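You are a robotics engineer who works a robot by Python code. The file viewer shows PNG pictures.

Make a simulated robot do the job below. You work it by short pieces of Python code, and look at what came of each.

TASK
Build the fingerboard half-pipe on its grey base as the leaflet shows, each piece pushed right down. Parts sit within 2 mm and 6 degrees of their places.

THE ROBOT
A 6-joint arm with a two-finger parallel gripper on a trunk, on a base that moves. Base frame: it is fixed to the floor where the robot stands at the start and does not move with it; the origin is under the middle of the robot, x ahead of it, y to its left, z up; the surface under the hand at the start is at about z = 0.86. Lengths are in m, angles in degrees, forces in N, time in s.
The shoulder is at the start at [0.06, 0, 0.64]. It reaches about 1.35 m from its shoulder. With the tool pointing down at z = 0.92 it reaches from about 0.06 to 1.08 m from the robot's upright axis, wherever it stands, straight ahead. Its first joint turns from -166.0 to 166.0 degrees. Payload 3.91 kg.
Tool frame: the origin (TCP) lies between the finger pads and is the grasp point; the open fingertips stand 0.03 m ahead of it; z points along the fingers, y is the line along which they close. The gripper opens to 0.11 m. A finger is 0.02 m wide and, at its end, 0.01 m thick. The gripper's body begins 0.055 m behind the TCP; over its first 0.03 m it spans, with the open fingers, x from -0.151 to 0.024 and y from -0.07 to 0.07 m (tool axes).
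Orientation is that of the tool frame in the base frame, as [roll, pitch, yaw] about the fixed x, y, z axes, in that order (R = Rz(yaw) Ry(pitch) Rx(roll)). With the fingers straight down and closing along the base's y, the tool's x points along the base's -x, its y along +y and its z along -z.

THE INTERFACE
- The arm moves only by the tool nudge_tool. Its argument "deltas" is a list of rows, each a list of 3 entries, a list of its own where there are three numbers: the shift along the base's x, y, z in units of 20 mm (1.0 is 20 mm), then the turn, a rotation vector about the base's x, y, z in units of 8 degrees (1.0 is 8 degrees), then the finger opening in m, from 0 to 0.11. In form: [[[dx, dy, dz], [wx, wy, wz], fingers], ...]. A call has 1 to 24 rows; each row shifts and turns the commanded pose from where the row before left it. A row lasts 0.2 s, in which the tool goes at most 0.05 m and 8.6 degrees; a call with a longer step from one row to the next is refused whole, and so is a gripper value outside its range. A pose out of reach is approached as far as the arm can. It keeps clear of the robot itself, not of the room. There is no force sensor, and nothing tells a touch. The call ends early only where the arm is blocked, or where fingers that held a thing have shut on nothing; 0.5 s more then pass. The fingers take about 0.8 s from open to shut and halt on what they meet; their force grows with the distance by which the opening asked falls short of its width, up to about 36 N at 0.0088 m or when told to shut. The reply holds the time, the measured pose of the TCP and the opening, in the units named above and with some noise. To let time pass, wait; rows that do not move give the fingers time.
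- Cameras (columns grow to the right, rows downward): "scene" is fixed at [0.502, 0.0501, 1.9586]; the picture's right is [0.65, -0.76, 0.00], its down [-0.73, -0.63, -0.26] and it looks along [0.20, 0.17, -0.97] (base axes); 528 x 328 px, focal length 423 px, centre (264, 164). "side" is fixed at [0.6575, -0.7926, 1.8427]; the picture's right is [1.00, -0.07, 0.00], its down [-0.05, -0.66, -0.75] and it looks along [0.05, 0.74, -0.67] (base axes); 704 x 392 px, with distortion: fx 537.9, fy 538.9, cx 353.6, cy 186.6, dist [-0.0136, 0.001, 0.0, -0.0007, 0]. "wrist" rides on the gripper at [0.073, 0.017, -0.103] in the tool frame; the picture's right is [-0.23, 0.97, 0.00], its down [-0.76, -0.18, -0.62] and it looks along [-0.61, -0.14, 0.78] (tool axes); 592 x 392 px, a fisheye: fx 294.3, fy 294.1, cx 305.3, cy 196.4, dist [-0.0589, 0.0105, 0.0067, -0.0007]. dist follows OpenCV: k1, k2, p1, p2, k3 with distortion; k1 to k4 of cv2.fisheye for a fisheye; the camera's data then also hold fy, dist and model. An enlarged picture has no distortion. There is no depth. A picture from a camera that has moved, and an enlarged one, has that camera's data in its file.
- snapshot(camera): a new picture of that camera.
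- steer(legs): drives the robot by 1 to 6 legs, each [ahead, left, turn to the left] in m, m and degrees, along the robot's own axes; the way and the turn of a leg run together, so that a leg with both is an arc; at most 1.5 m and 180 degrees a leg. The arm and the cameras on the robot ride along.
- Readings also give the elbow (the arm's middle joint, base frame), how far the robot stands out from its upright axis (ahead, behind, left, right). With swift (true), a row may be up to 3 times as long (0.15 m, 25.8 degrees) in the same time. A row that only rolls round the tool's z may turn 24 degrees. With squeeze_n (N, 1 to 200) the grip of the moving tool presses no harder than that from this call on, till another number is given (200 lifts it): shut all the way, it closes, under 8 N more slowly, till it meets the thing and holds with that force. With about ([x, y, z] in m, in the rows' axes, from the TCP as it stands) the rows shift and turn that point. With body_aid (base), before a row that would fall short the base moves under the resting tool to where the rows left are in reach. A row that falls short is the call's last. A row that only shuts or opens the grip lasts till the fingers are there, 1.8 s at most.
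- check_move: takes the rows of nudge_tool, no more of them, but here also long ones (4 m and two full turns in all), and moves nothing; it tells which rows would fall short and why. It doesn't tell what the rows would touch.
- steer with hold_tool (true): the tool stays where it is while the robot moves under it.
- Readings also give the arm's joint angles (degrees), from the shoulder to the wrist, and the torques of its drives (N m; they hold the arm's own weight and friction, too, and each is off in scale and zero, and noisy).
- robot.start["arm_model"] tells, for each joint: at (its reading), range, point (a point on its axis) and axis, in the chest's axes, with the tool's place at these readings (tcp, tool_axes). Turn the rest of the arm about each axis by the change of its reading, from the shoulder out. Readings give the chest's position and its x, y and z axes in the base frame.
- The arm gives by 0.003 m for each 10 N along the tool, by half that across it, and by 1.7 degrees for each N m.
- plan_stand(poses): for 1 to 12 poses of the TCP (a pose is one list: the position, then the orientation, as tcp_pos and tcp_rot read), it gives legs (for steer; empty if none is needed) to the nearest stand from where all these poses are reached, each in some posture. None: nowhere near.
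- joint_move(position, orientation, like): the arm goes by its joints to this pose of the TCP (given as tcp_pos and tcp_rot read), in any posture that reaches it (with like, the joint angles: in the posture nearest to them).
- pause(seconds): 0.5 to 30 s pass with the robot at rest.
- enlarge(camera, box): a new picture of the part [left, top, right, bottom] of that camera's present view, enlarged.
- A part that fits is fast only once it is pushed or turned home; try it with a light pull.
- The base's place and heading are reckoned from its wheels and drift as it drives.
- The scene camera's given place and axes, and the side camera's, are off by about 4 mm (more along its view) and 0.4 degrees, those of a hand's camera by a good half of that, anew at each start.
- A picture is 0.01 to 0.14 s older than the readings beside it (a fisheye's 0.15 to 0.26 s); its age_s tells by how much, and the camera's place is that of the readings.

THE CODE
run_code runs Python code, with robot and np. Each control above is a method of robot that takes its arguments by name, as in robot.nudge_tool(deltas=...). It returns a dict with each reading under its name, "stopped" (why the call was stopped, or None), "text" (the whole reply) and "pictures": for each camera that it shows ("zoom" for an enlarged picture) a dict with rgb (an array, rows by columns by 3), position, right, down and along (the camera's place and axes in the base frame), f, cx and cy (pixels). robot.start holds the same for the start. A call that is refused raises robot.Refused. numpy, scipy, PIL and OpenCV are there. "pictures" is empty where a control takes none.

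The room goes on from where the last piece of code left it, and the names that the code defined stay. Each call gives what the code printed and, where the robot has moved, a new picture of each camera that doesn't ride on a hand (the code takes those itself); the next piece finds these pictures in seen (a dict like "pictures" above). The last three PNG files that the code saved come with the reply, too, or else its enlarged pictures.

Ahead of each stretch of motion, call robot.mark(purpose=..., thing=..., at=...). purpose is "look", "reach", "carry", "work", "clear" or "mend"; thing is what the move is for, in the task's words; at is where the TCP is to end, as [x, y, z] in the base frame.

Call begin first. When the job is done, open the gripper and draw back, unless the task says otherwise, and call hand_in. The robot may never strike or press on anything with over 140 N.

Request:
begin()

```text
The code runs in /workdir/runs/start0.
time_s: 0.0
tcp_pos: [0.3806, 0.4567, 1.1864]
tcp_rot: [179.9, 0.0, 180.0]
width: 0.1099
joint angles: [-55.0, -1.7, 0.0, 79.6, 0.0, 101.9, 55.0]
joint torques: [0.54, -24.82, -0.48, -18.55, 0.31, 0.26, 0.01]
elbow: [0.0756, 0.0251, 1.2348]
robot x, y, heading: [-0.001, -0.0019, 0.0]
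stands out: [0.533, 0.305, 0.526, 0.305]
chest position: [0.0614, 0.0003, 0.639]
chest axes: [[1.0, 0.0, -0.002], [0.0, 1.0, -0.0015], [0.002, 0.0015, 1.0]]
at 0 s; pictures: scene, side
```

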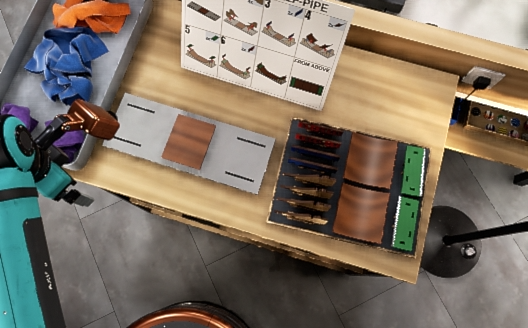

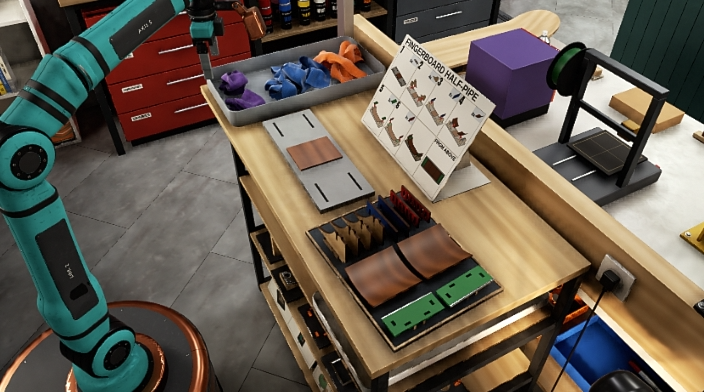

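```python
print(robot.start.keys())
print(robot.start['text'])
print(robot.start['arm_model'])
from PIL import Image
def save(p,name):
    Image.fromarray(p['rgb'] if isinstance(p,dict) else p).save(name)
r=robot.enlarge(camera='scene',box=[170,0,360,120])
print(r['text'])
p=r['pictures']['zoom']; print({k:v for k,v in p.items() if k!='rgb'},p['rgb'].shape)
r=robot.enlarge(camera='side',box=[350,25,510,205])
r=robot.enlarge(camera='side',box=[295,175,515,355])
```

```text
dict_keys(['stopped', 'text', 'time_s', 'tcp_pos', 'tcp_rot', 'width', 'joint angles', 'joint torques', 'elbow', 'robot x, y, heading', 'stands out', 'chest position', 'chest axes', 'pictures', 'arm_model'])
time_s: 0.0
tcp_pos: [0.3806, 0.4567, 1.1864]
tcp_rot: [179.9, 0.0, 180.0]
width: 0.1099
joint angles: [-55.0, -1.7, 0.0, 79.6, 0.0, 101.9, 55.0]
joint torques: [0.54, -24.82, -0.48, -18.55, 0.31, 0.26, 0.01]
elbow: [0.0756, 0.0251, 1.2348]
robot x, y, heading: [-0.001, -0.0019, 0.0]
stands out: [0.533, 0.305, 0.526, 0.305]
chest position: [0.0614, 0.0003, 0.639]
chest axes: [[1.0, 0.0, -0.002], [0.0, 1.0, -0.0015], [0.002, 0.0015, 1.0]]
{'at': [-55.01, -1.66, 0.0, 79.65, -0.04, 101.91, 54.97], 'range': [[-164.0, 164.0], [-84.0, 118.0], [0.0, 0.0], [2.0, 147.0], [-164.0, 164.0], [-115.0, 115.0], [-172.0, 172.0]], 'point': [[-0.001, -0.0007, -0.1494], [-0.0013, -0.001, 0.0006], [-0.0046, -0.0055, 0.1784], [0.0142, 0.0219, 0.5946], [0.1067, 0.1542, 0.6767], [0.3152, 0.4523, 0.755], [0.3155, 0.4525, 0.685]], 'axis': [[0.002, 0.0015, -1.0], [-0.8193, 0.5734, -0.0008], [0.0, 0.0, 0.0], [-0.8193, 0.5734, -0.0008], [0.5604, 0.801, 0.2105], [-0.8192, 0.5735, -0.0015], [0.0037, 0.0026, -1.0]], 'slides': [False, False, False, False, False, False, False], 'tcp': [0.316, 0.4528, 0.55], 'tool_axes': [[-1.0, -0.0005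, -0.0037], [-0.0005, 1.0, 0.0026], [0.0037, 0.0026, -1.0]]}
2.73 times; it has an f, cx and cy of its own
{'position': array([0.502 , 0.0501, 1.9586]), 'right': array([ 0.6532, -0.7572,  0.    ]), 'down': array([-0.7316, -0.631 , -0.2581]), 'along': array([ 0.1954,  0.1686, -0.9661]), 'f': 1155.9, 'cx': 261.3, 'cy': 448.3, 'age_s': 0.111} (328, 528, 3)
at 0 s; pictures: 002_zoom.png, 003_zoom.png, 004_zoom.png
```

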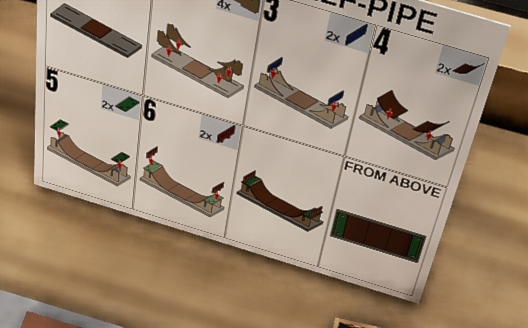

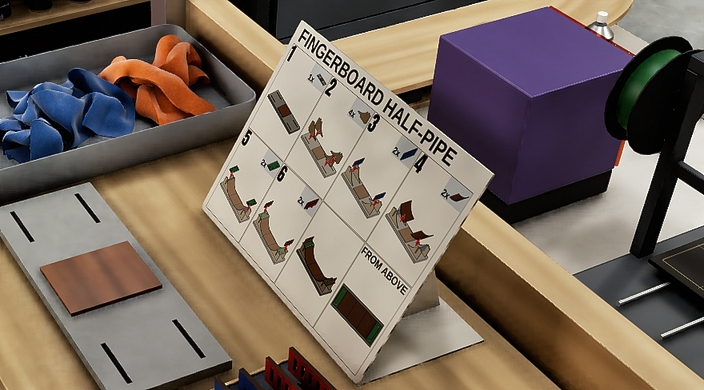

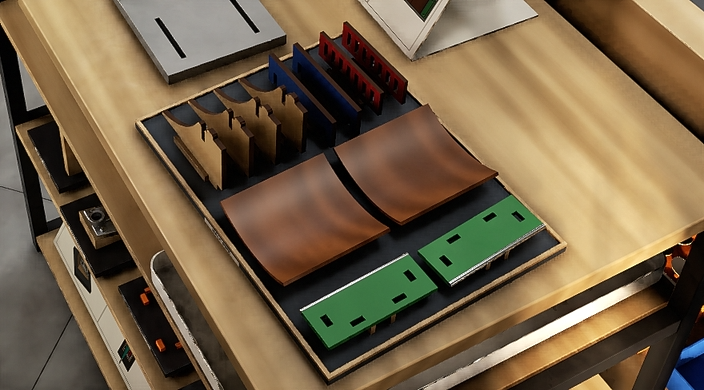

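```python
import cv2
def zoom(cam,box):
    return robot.enlarge(camera=cam,box=box)['pictures']['zoom']
def up(a,k): return cv2.resize(a,None,fx=k,fy=k,interpolation=cv2.INTER_CUBIC)
a=zoom('scene',[180,0,268,55]); b=zoom('scene',[255,0,355,62]); c=zoom('scene',[176,25,264,85]); d=zoom('scene',[248,50,340,110])
save(up(a['rgb'],2.5),'a.png'); save(up(b['rgb'],2.5),'b.png'); save(np.vstack([up(c['rgb'],2),up(d['rgb'],2)]),'c.png')
```

```text
at 0 s; pictures: a.png, b.png, c.png
```

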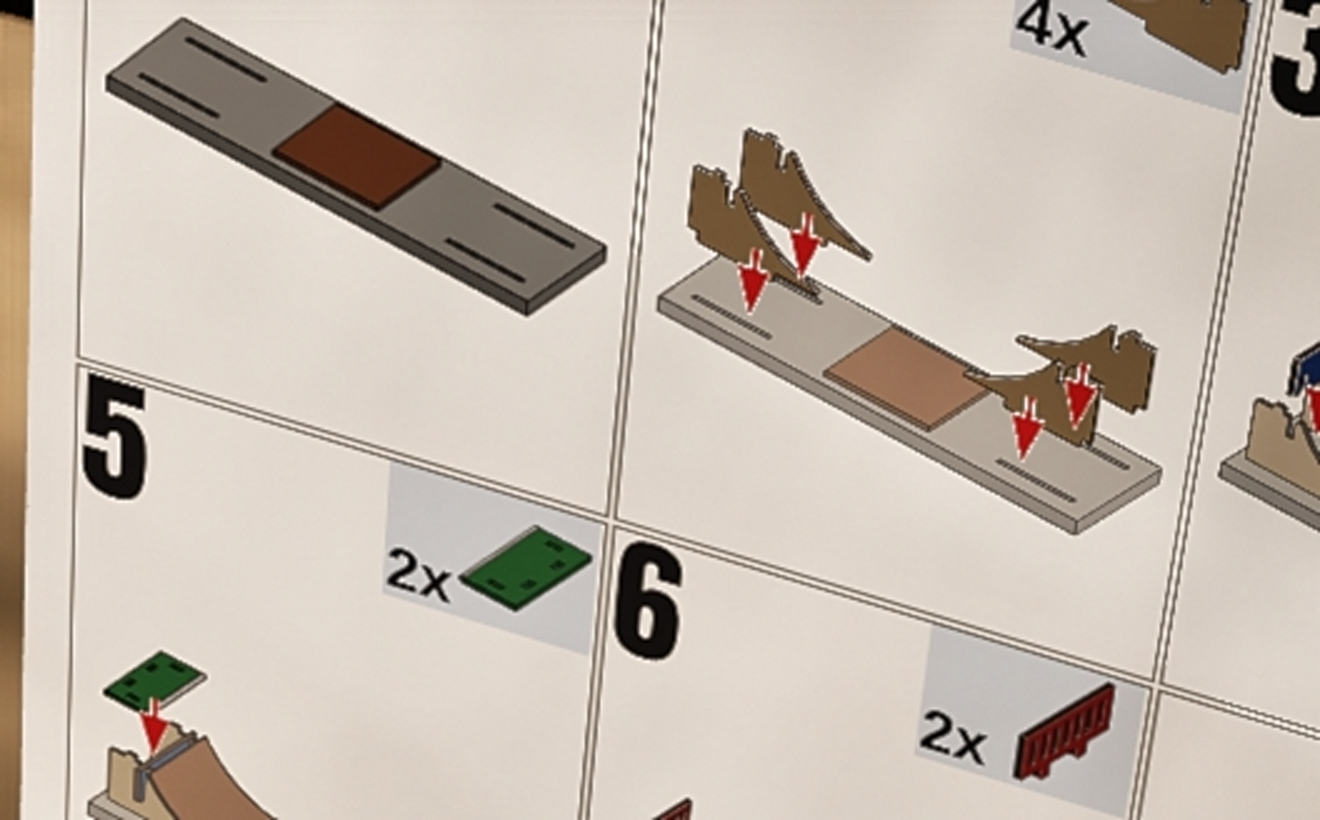

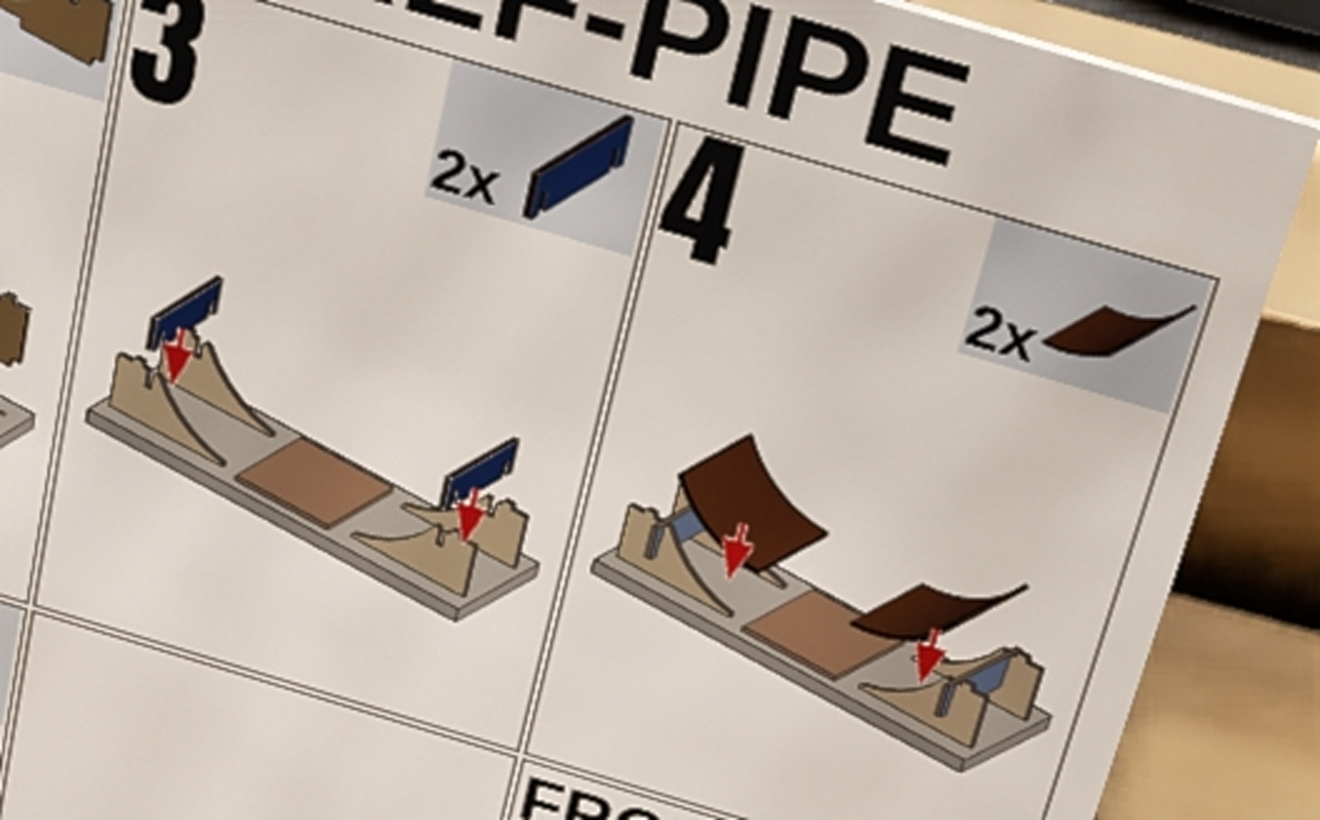

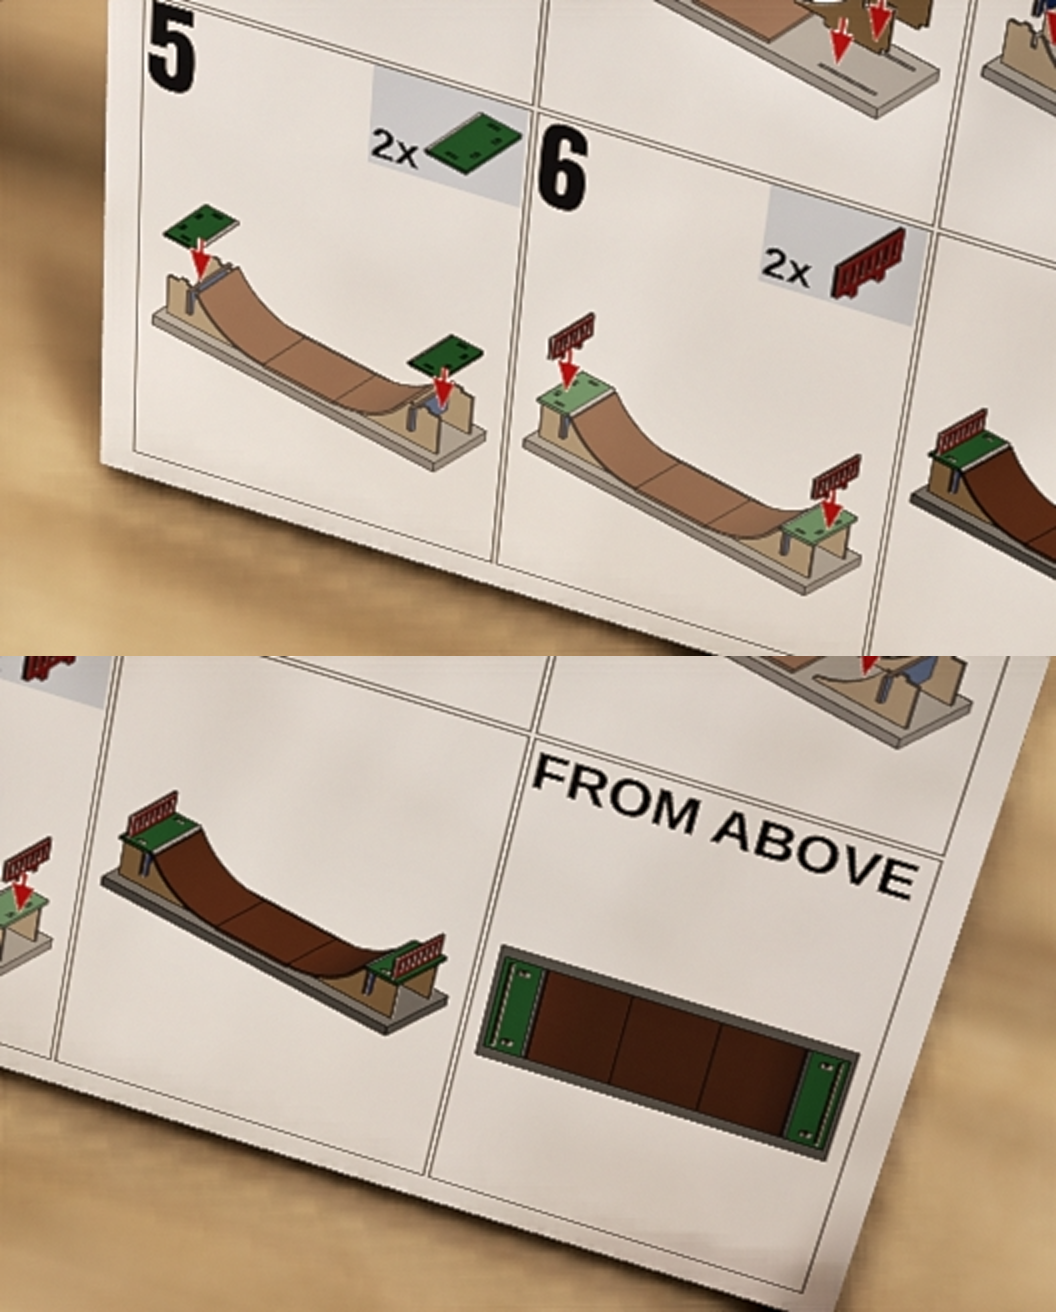

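```python
S={}
S['s_ribs']=zoom('scene',[268,168,356,228]); S['s_rail']=zoom('scene',[275,115,363,175]);
S['d_ribs']=zoom('side',[305,200,422,266]); S['d_rail']=zoom('side',[345,178,462,244]);
save(np.vstack([up(S['s_rail']['rgb'],2.2),up(S['s_ribs']['rgb'],2.2)]),'a.png'); save(up(S['d_ribs']['rgb'],2),'b.png'); save(up(S['d_rail']['rgb'],2),'c.png')
for k,p in S.items(): print(k,{k:v for k,v in p.items() if k!='rgb'})
```

```text
s_ribs {'position': array([0.502 , 0.0501, 1.9586]), 'right': array([ 0.6532, -0.7572,  0.    ]), 'down': array([-0.7316, -0.631 , -0.2581]), 'along': array([ 0.1954,  0.1686, -0.9661]), 'f': 2311.9, 'cx': 1.6, 'cy': -21.9, 'age_s': 0.111}
s_rail {'position': array([0.502 , 0.0501, 1.9586]), 'right': array([ 0.6532, -0.7572,  0.    ]), 'down': array([-0.7316, -0.631 , -0.2581]), 'along': array([ 0.1954,  0.1686, -0.9661]), 'f': 2311.9, 'cx': -36.7, 'cy': 267.9, 'age_s': 0.111}
d_ribs {'position': array([ 0.6575, -0.7926,  1.8427]), 'right': array([ 0.9974, -0.0715,  0.    ]), 'down': array([-0.0475, -0.6633, -0.7469]), 'along': array([ 0.0534,  0.745 , -0.665 ]), 'f': 3185.8, 'cx': 292.9, 'cy': -79.2, 'age_s': 0.12}
d_rail {'position': array([ 0.6575, -0.7926,  1.8427]), 'right': array([ 0.9974, -0.0715,  0.    ]), 'down': array([-0.0475, -0.6633, -0.7469]), 'along': array([ 0.0534,  0.745 , -0.665 ]), 'f': 3185.8, 'cx': 56.0, 'cy': 50.8, 'age_s': 0.12}
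at 0 s; pictures: a.png, b.png, c.png
```

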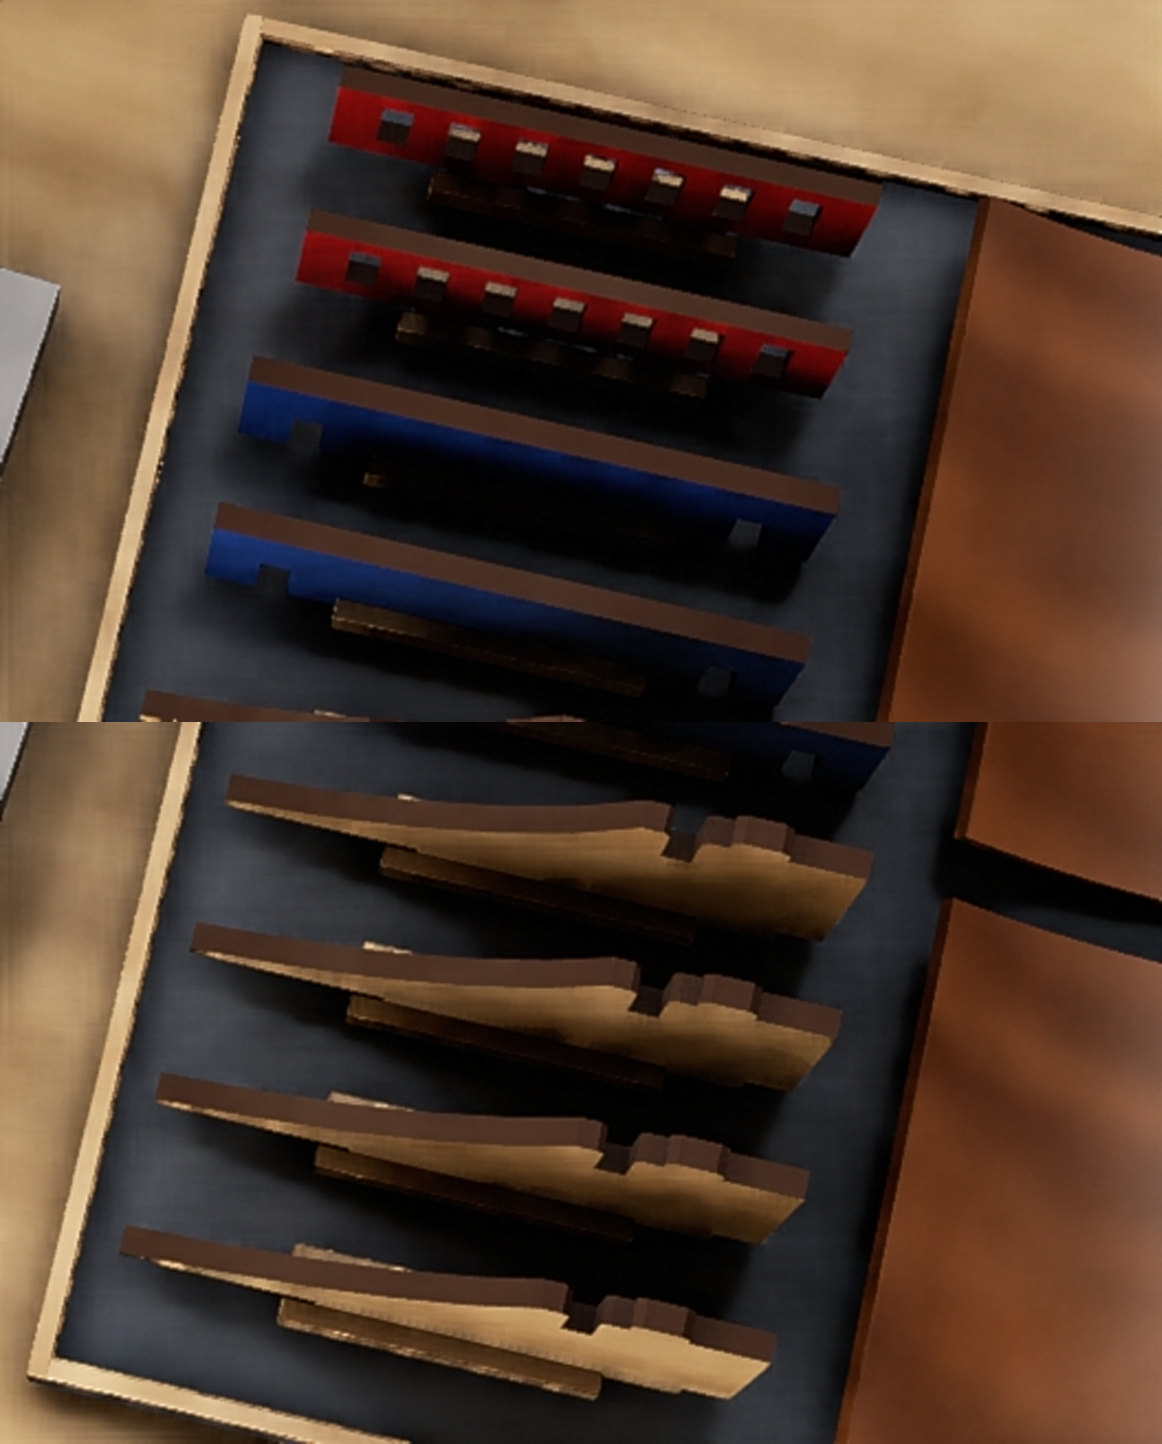

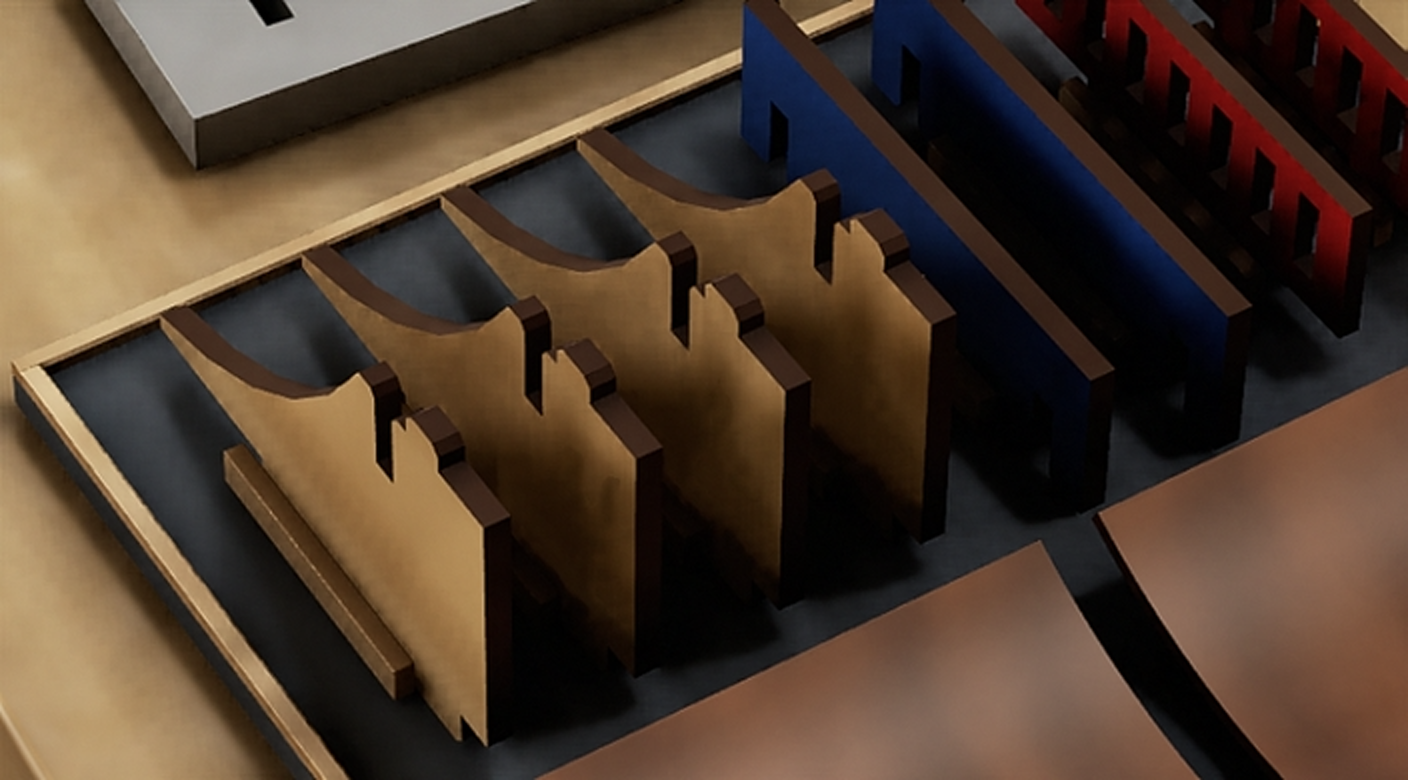

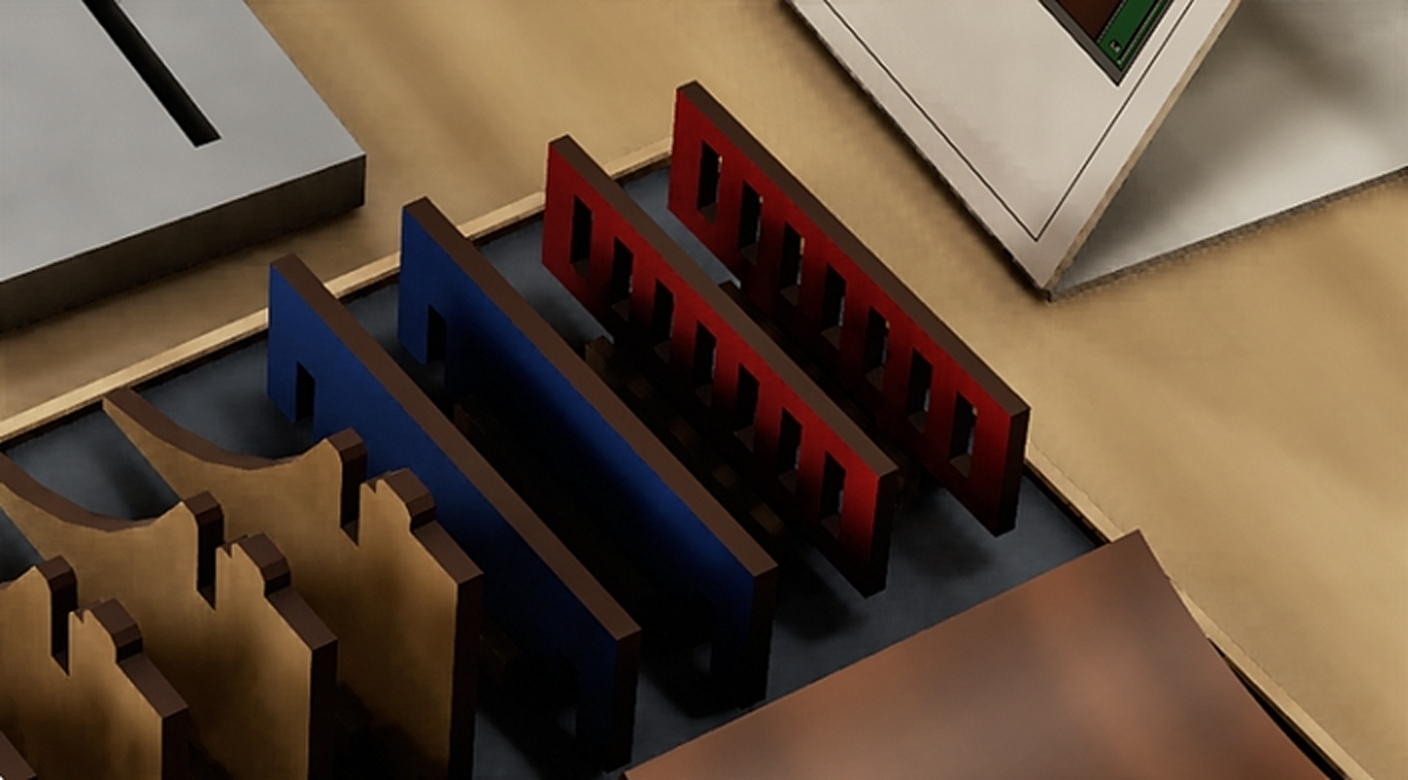

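```python
S['s_sh1']=zoom('scene',[340,128,436,205]); S['s_sh2']=zoom('scene',[328,178,428,258]);
S['d_sh1']=zoom('side',[335,240,452,310]); S['d_sh2']=zoom('side',[385,218,502,290]); S['d_deck1']=zoom('side',[365,285,482,351]);S['d_deck2']=zoom('side',[405,255,522,321]);
save(np.vstack([up(S['s_sh1']['rgb'],2.2),up(S['s_sh2']['rgb'],2.2)]),'a.png'); save(np.vstack([up(S['d_sh1']['rgb'],2),up(S['d_sh2']['rgb'],2)]),'b.png'); save(np.vstack([up(S['d_deck1']['rgb'],2),up(S['d_deck2']['rgb'],2)]),'c.png')
```

```text
at 0 s; pictures: a.png, b.png, c.png
```

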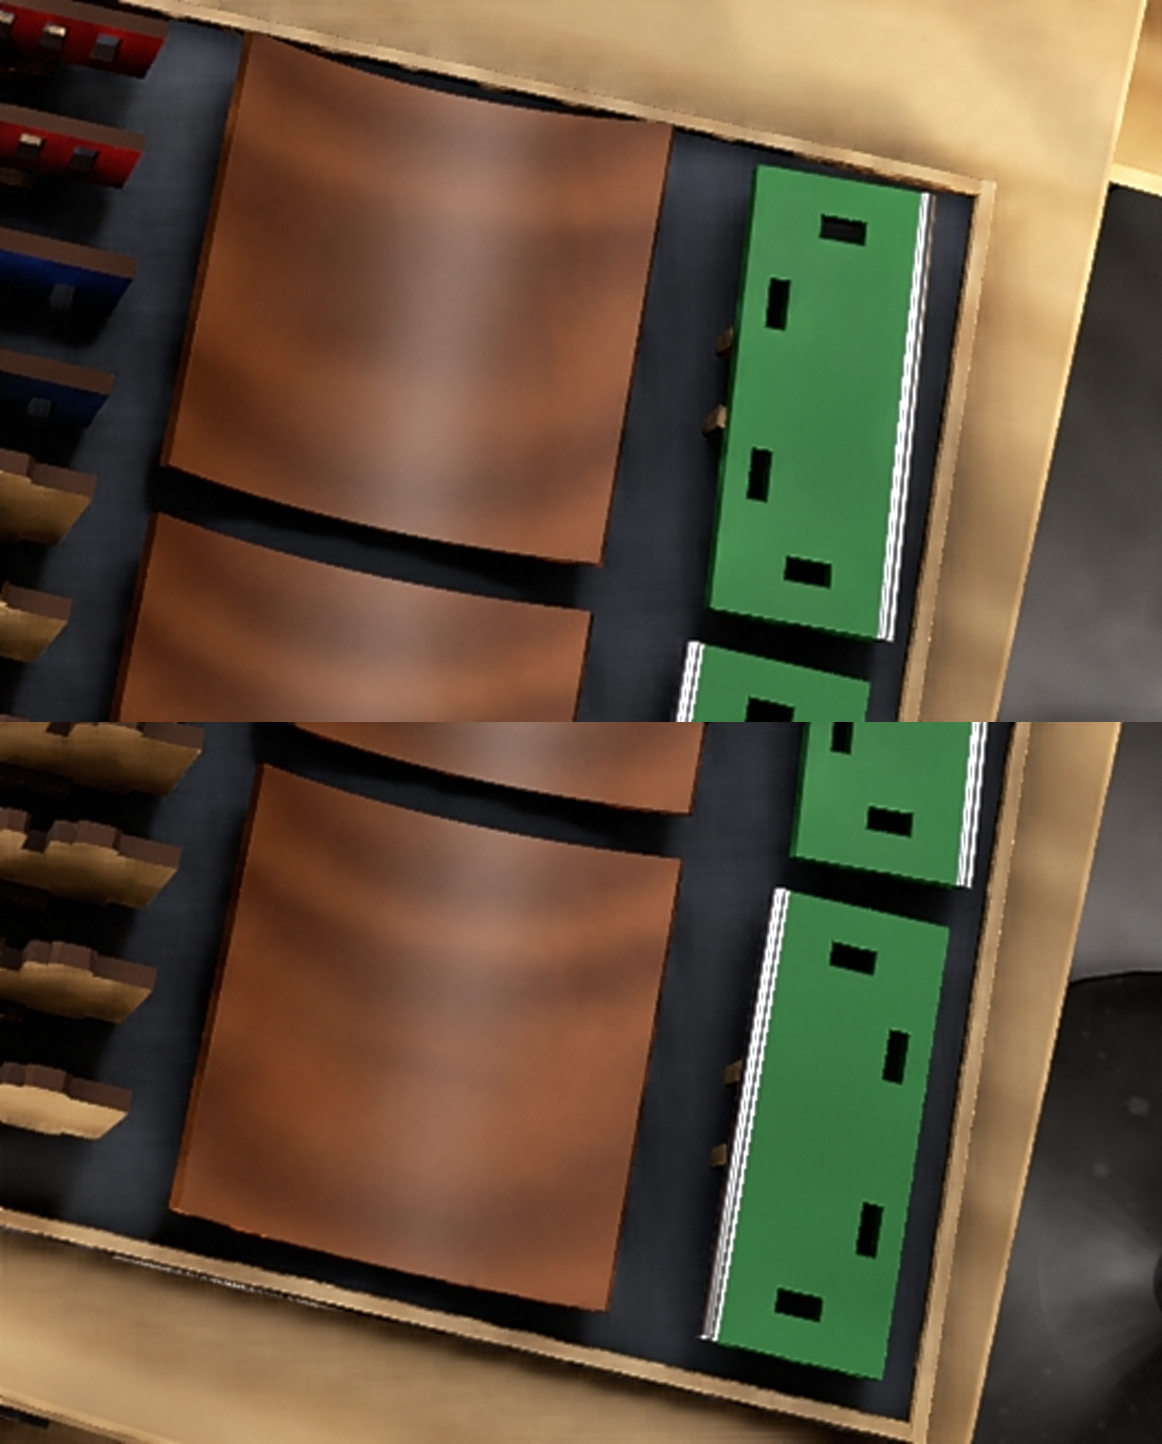

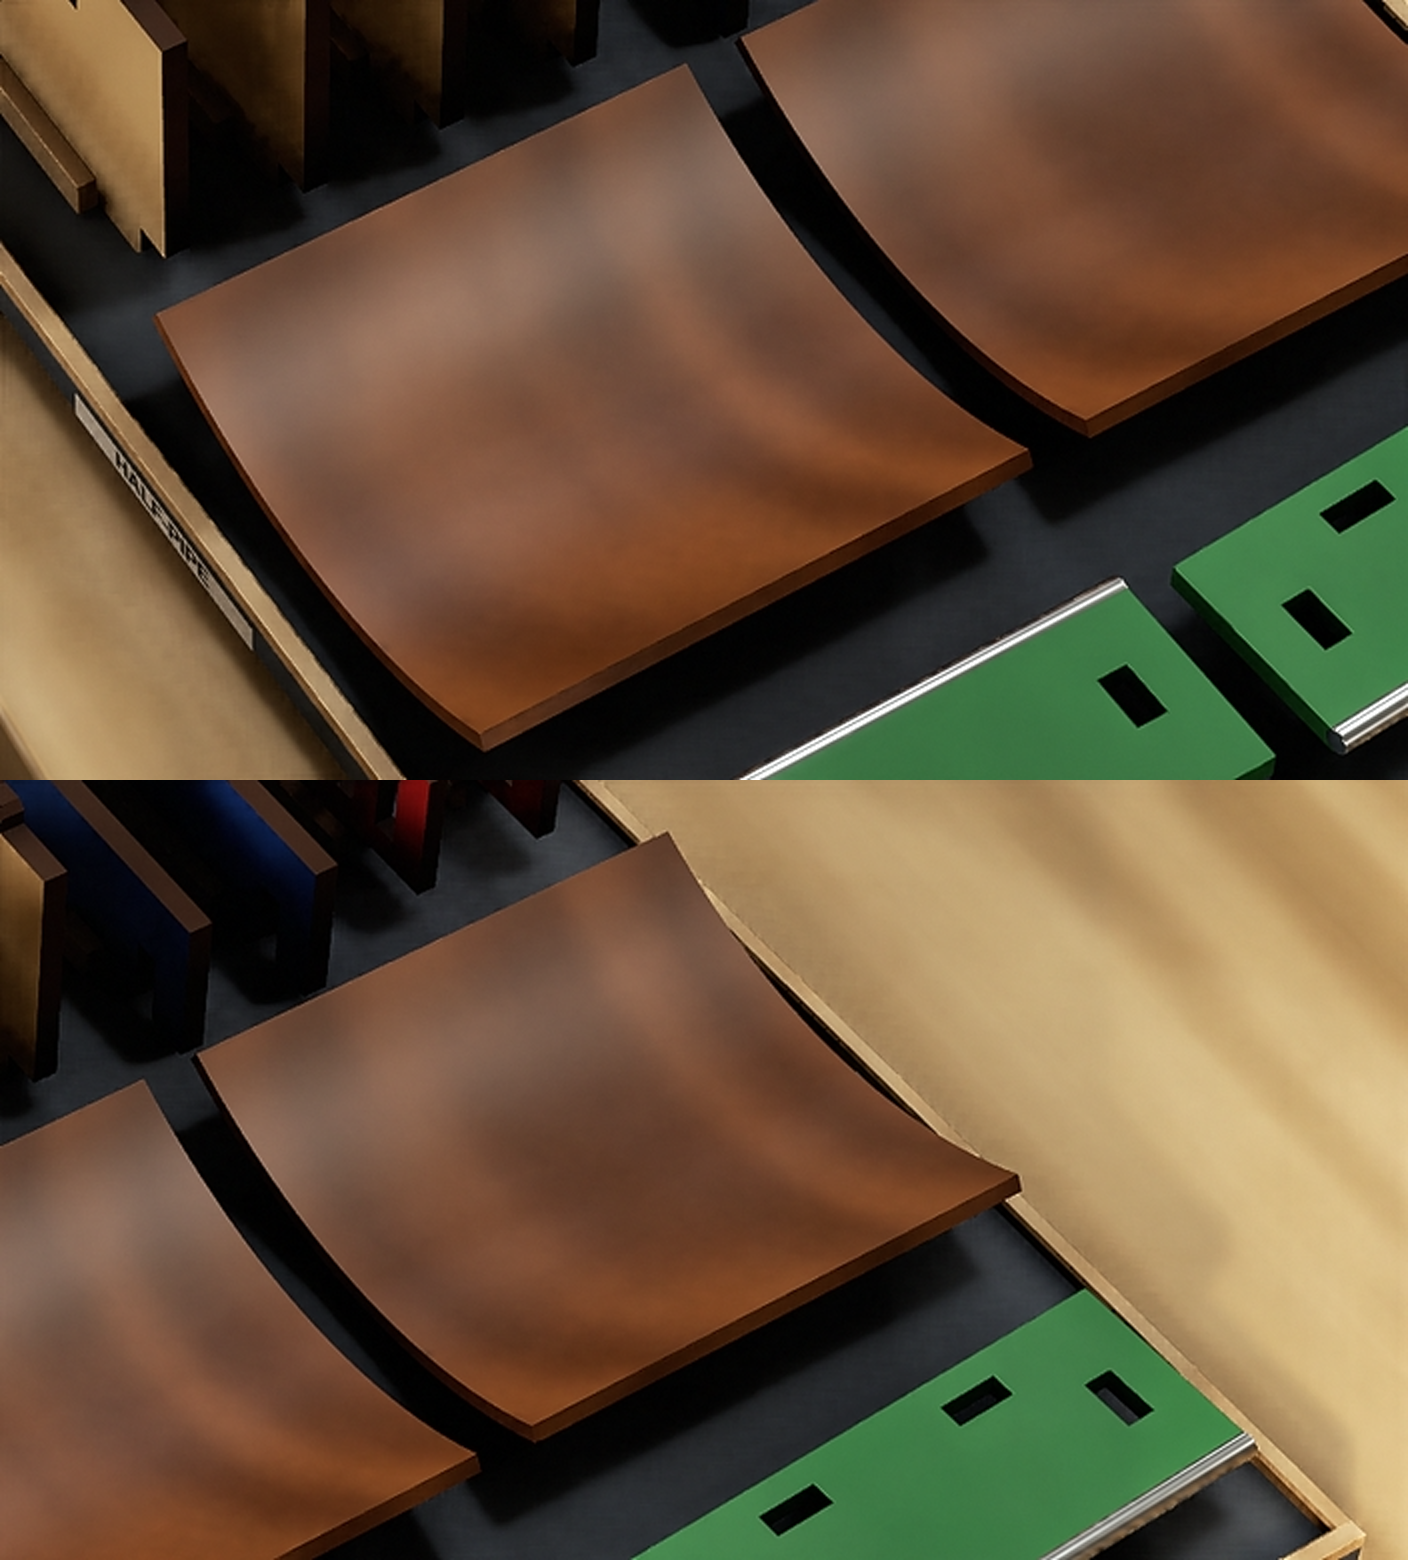

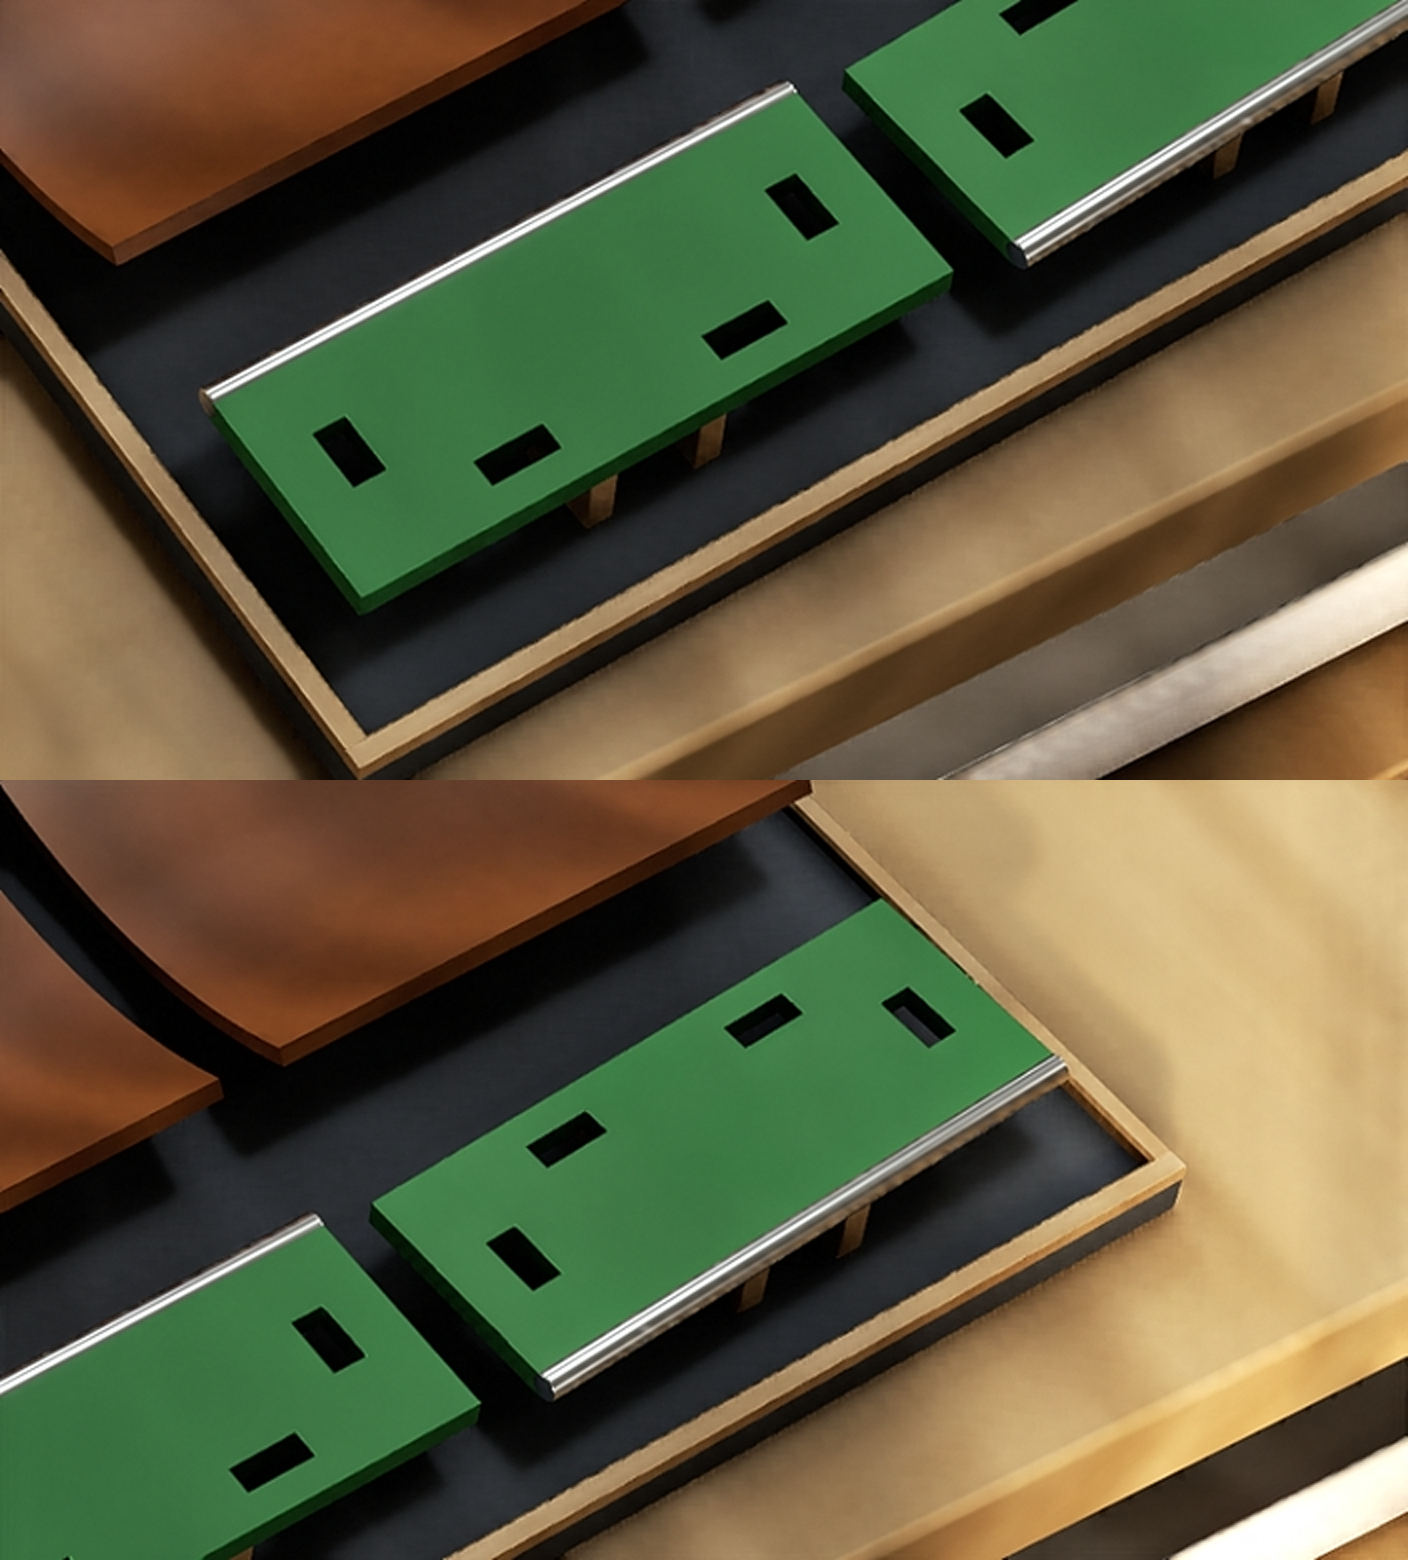

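```python
S['s_b1']=zoom('scene',[98,88,200,160]); S['s_b2']=zoom('scene',[190,118,290,198]);
S['d_b1']=zoom('side',[250,104,367,174]); S['d_b2']=zoom('side',[275,146,392,216]);
save(np.vstack([up(S['s_b1']['rgb'],2.2),up(S['s_b2']['rgb'],2.2)]),'a.png'); save(np.vstack([up(S['d_b1']['rgb'],2),up(S['d_b2']['rgb'],2)]),'b.png')
r=robot.snapshot(camera='wrist'); w0=r['pictures']['wrist']; print({k:v for k,v in w0.items() if k!='rgb'}); print(r.keys()); save(up(w0['rgb'],2),'c.png')
```

```text
{'position': array([0.3072, 0.4727, 1.2881]), 'right': array([ 2.274e-01,  9.738e-01, -1.000e-04]), 'down': array([ 0.7621, -0.1779,  0.6225]), 'along': array([ 0.6062, -0.1416, -0.7826]), 'f': 294.3, 'cx': 305.3, 'cy': 196.4, 'fy': 294.1, 'dist': array([-0.0589,  0.0105,  0.0067, -0.0007]), 'model': 'fisheye', 'age_s': 0.197}
dict_keys(['stopped', 'text', 'taken', 'pictures'])
at 0 s; pictures: a.png, b.png, c.png
```

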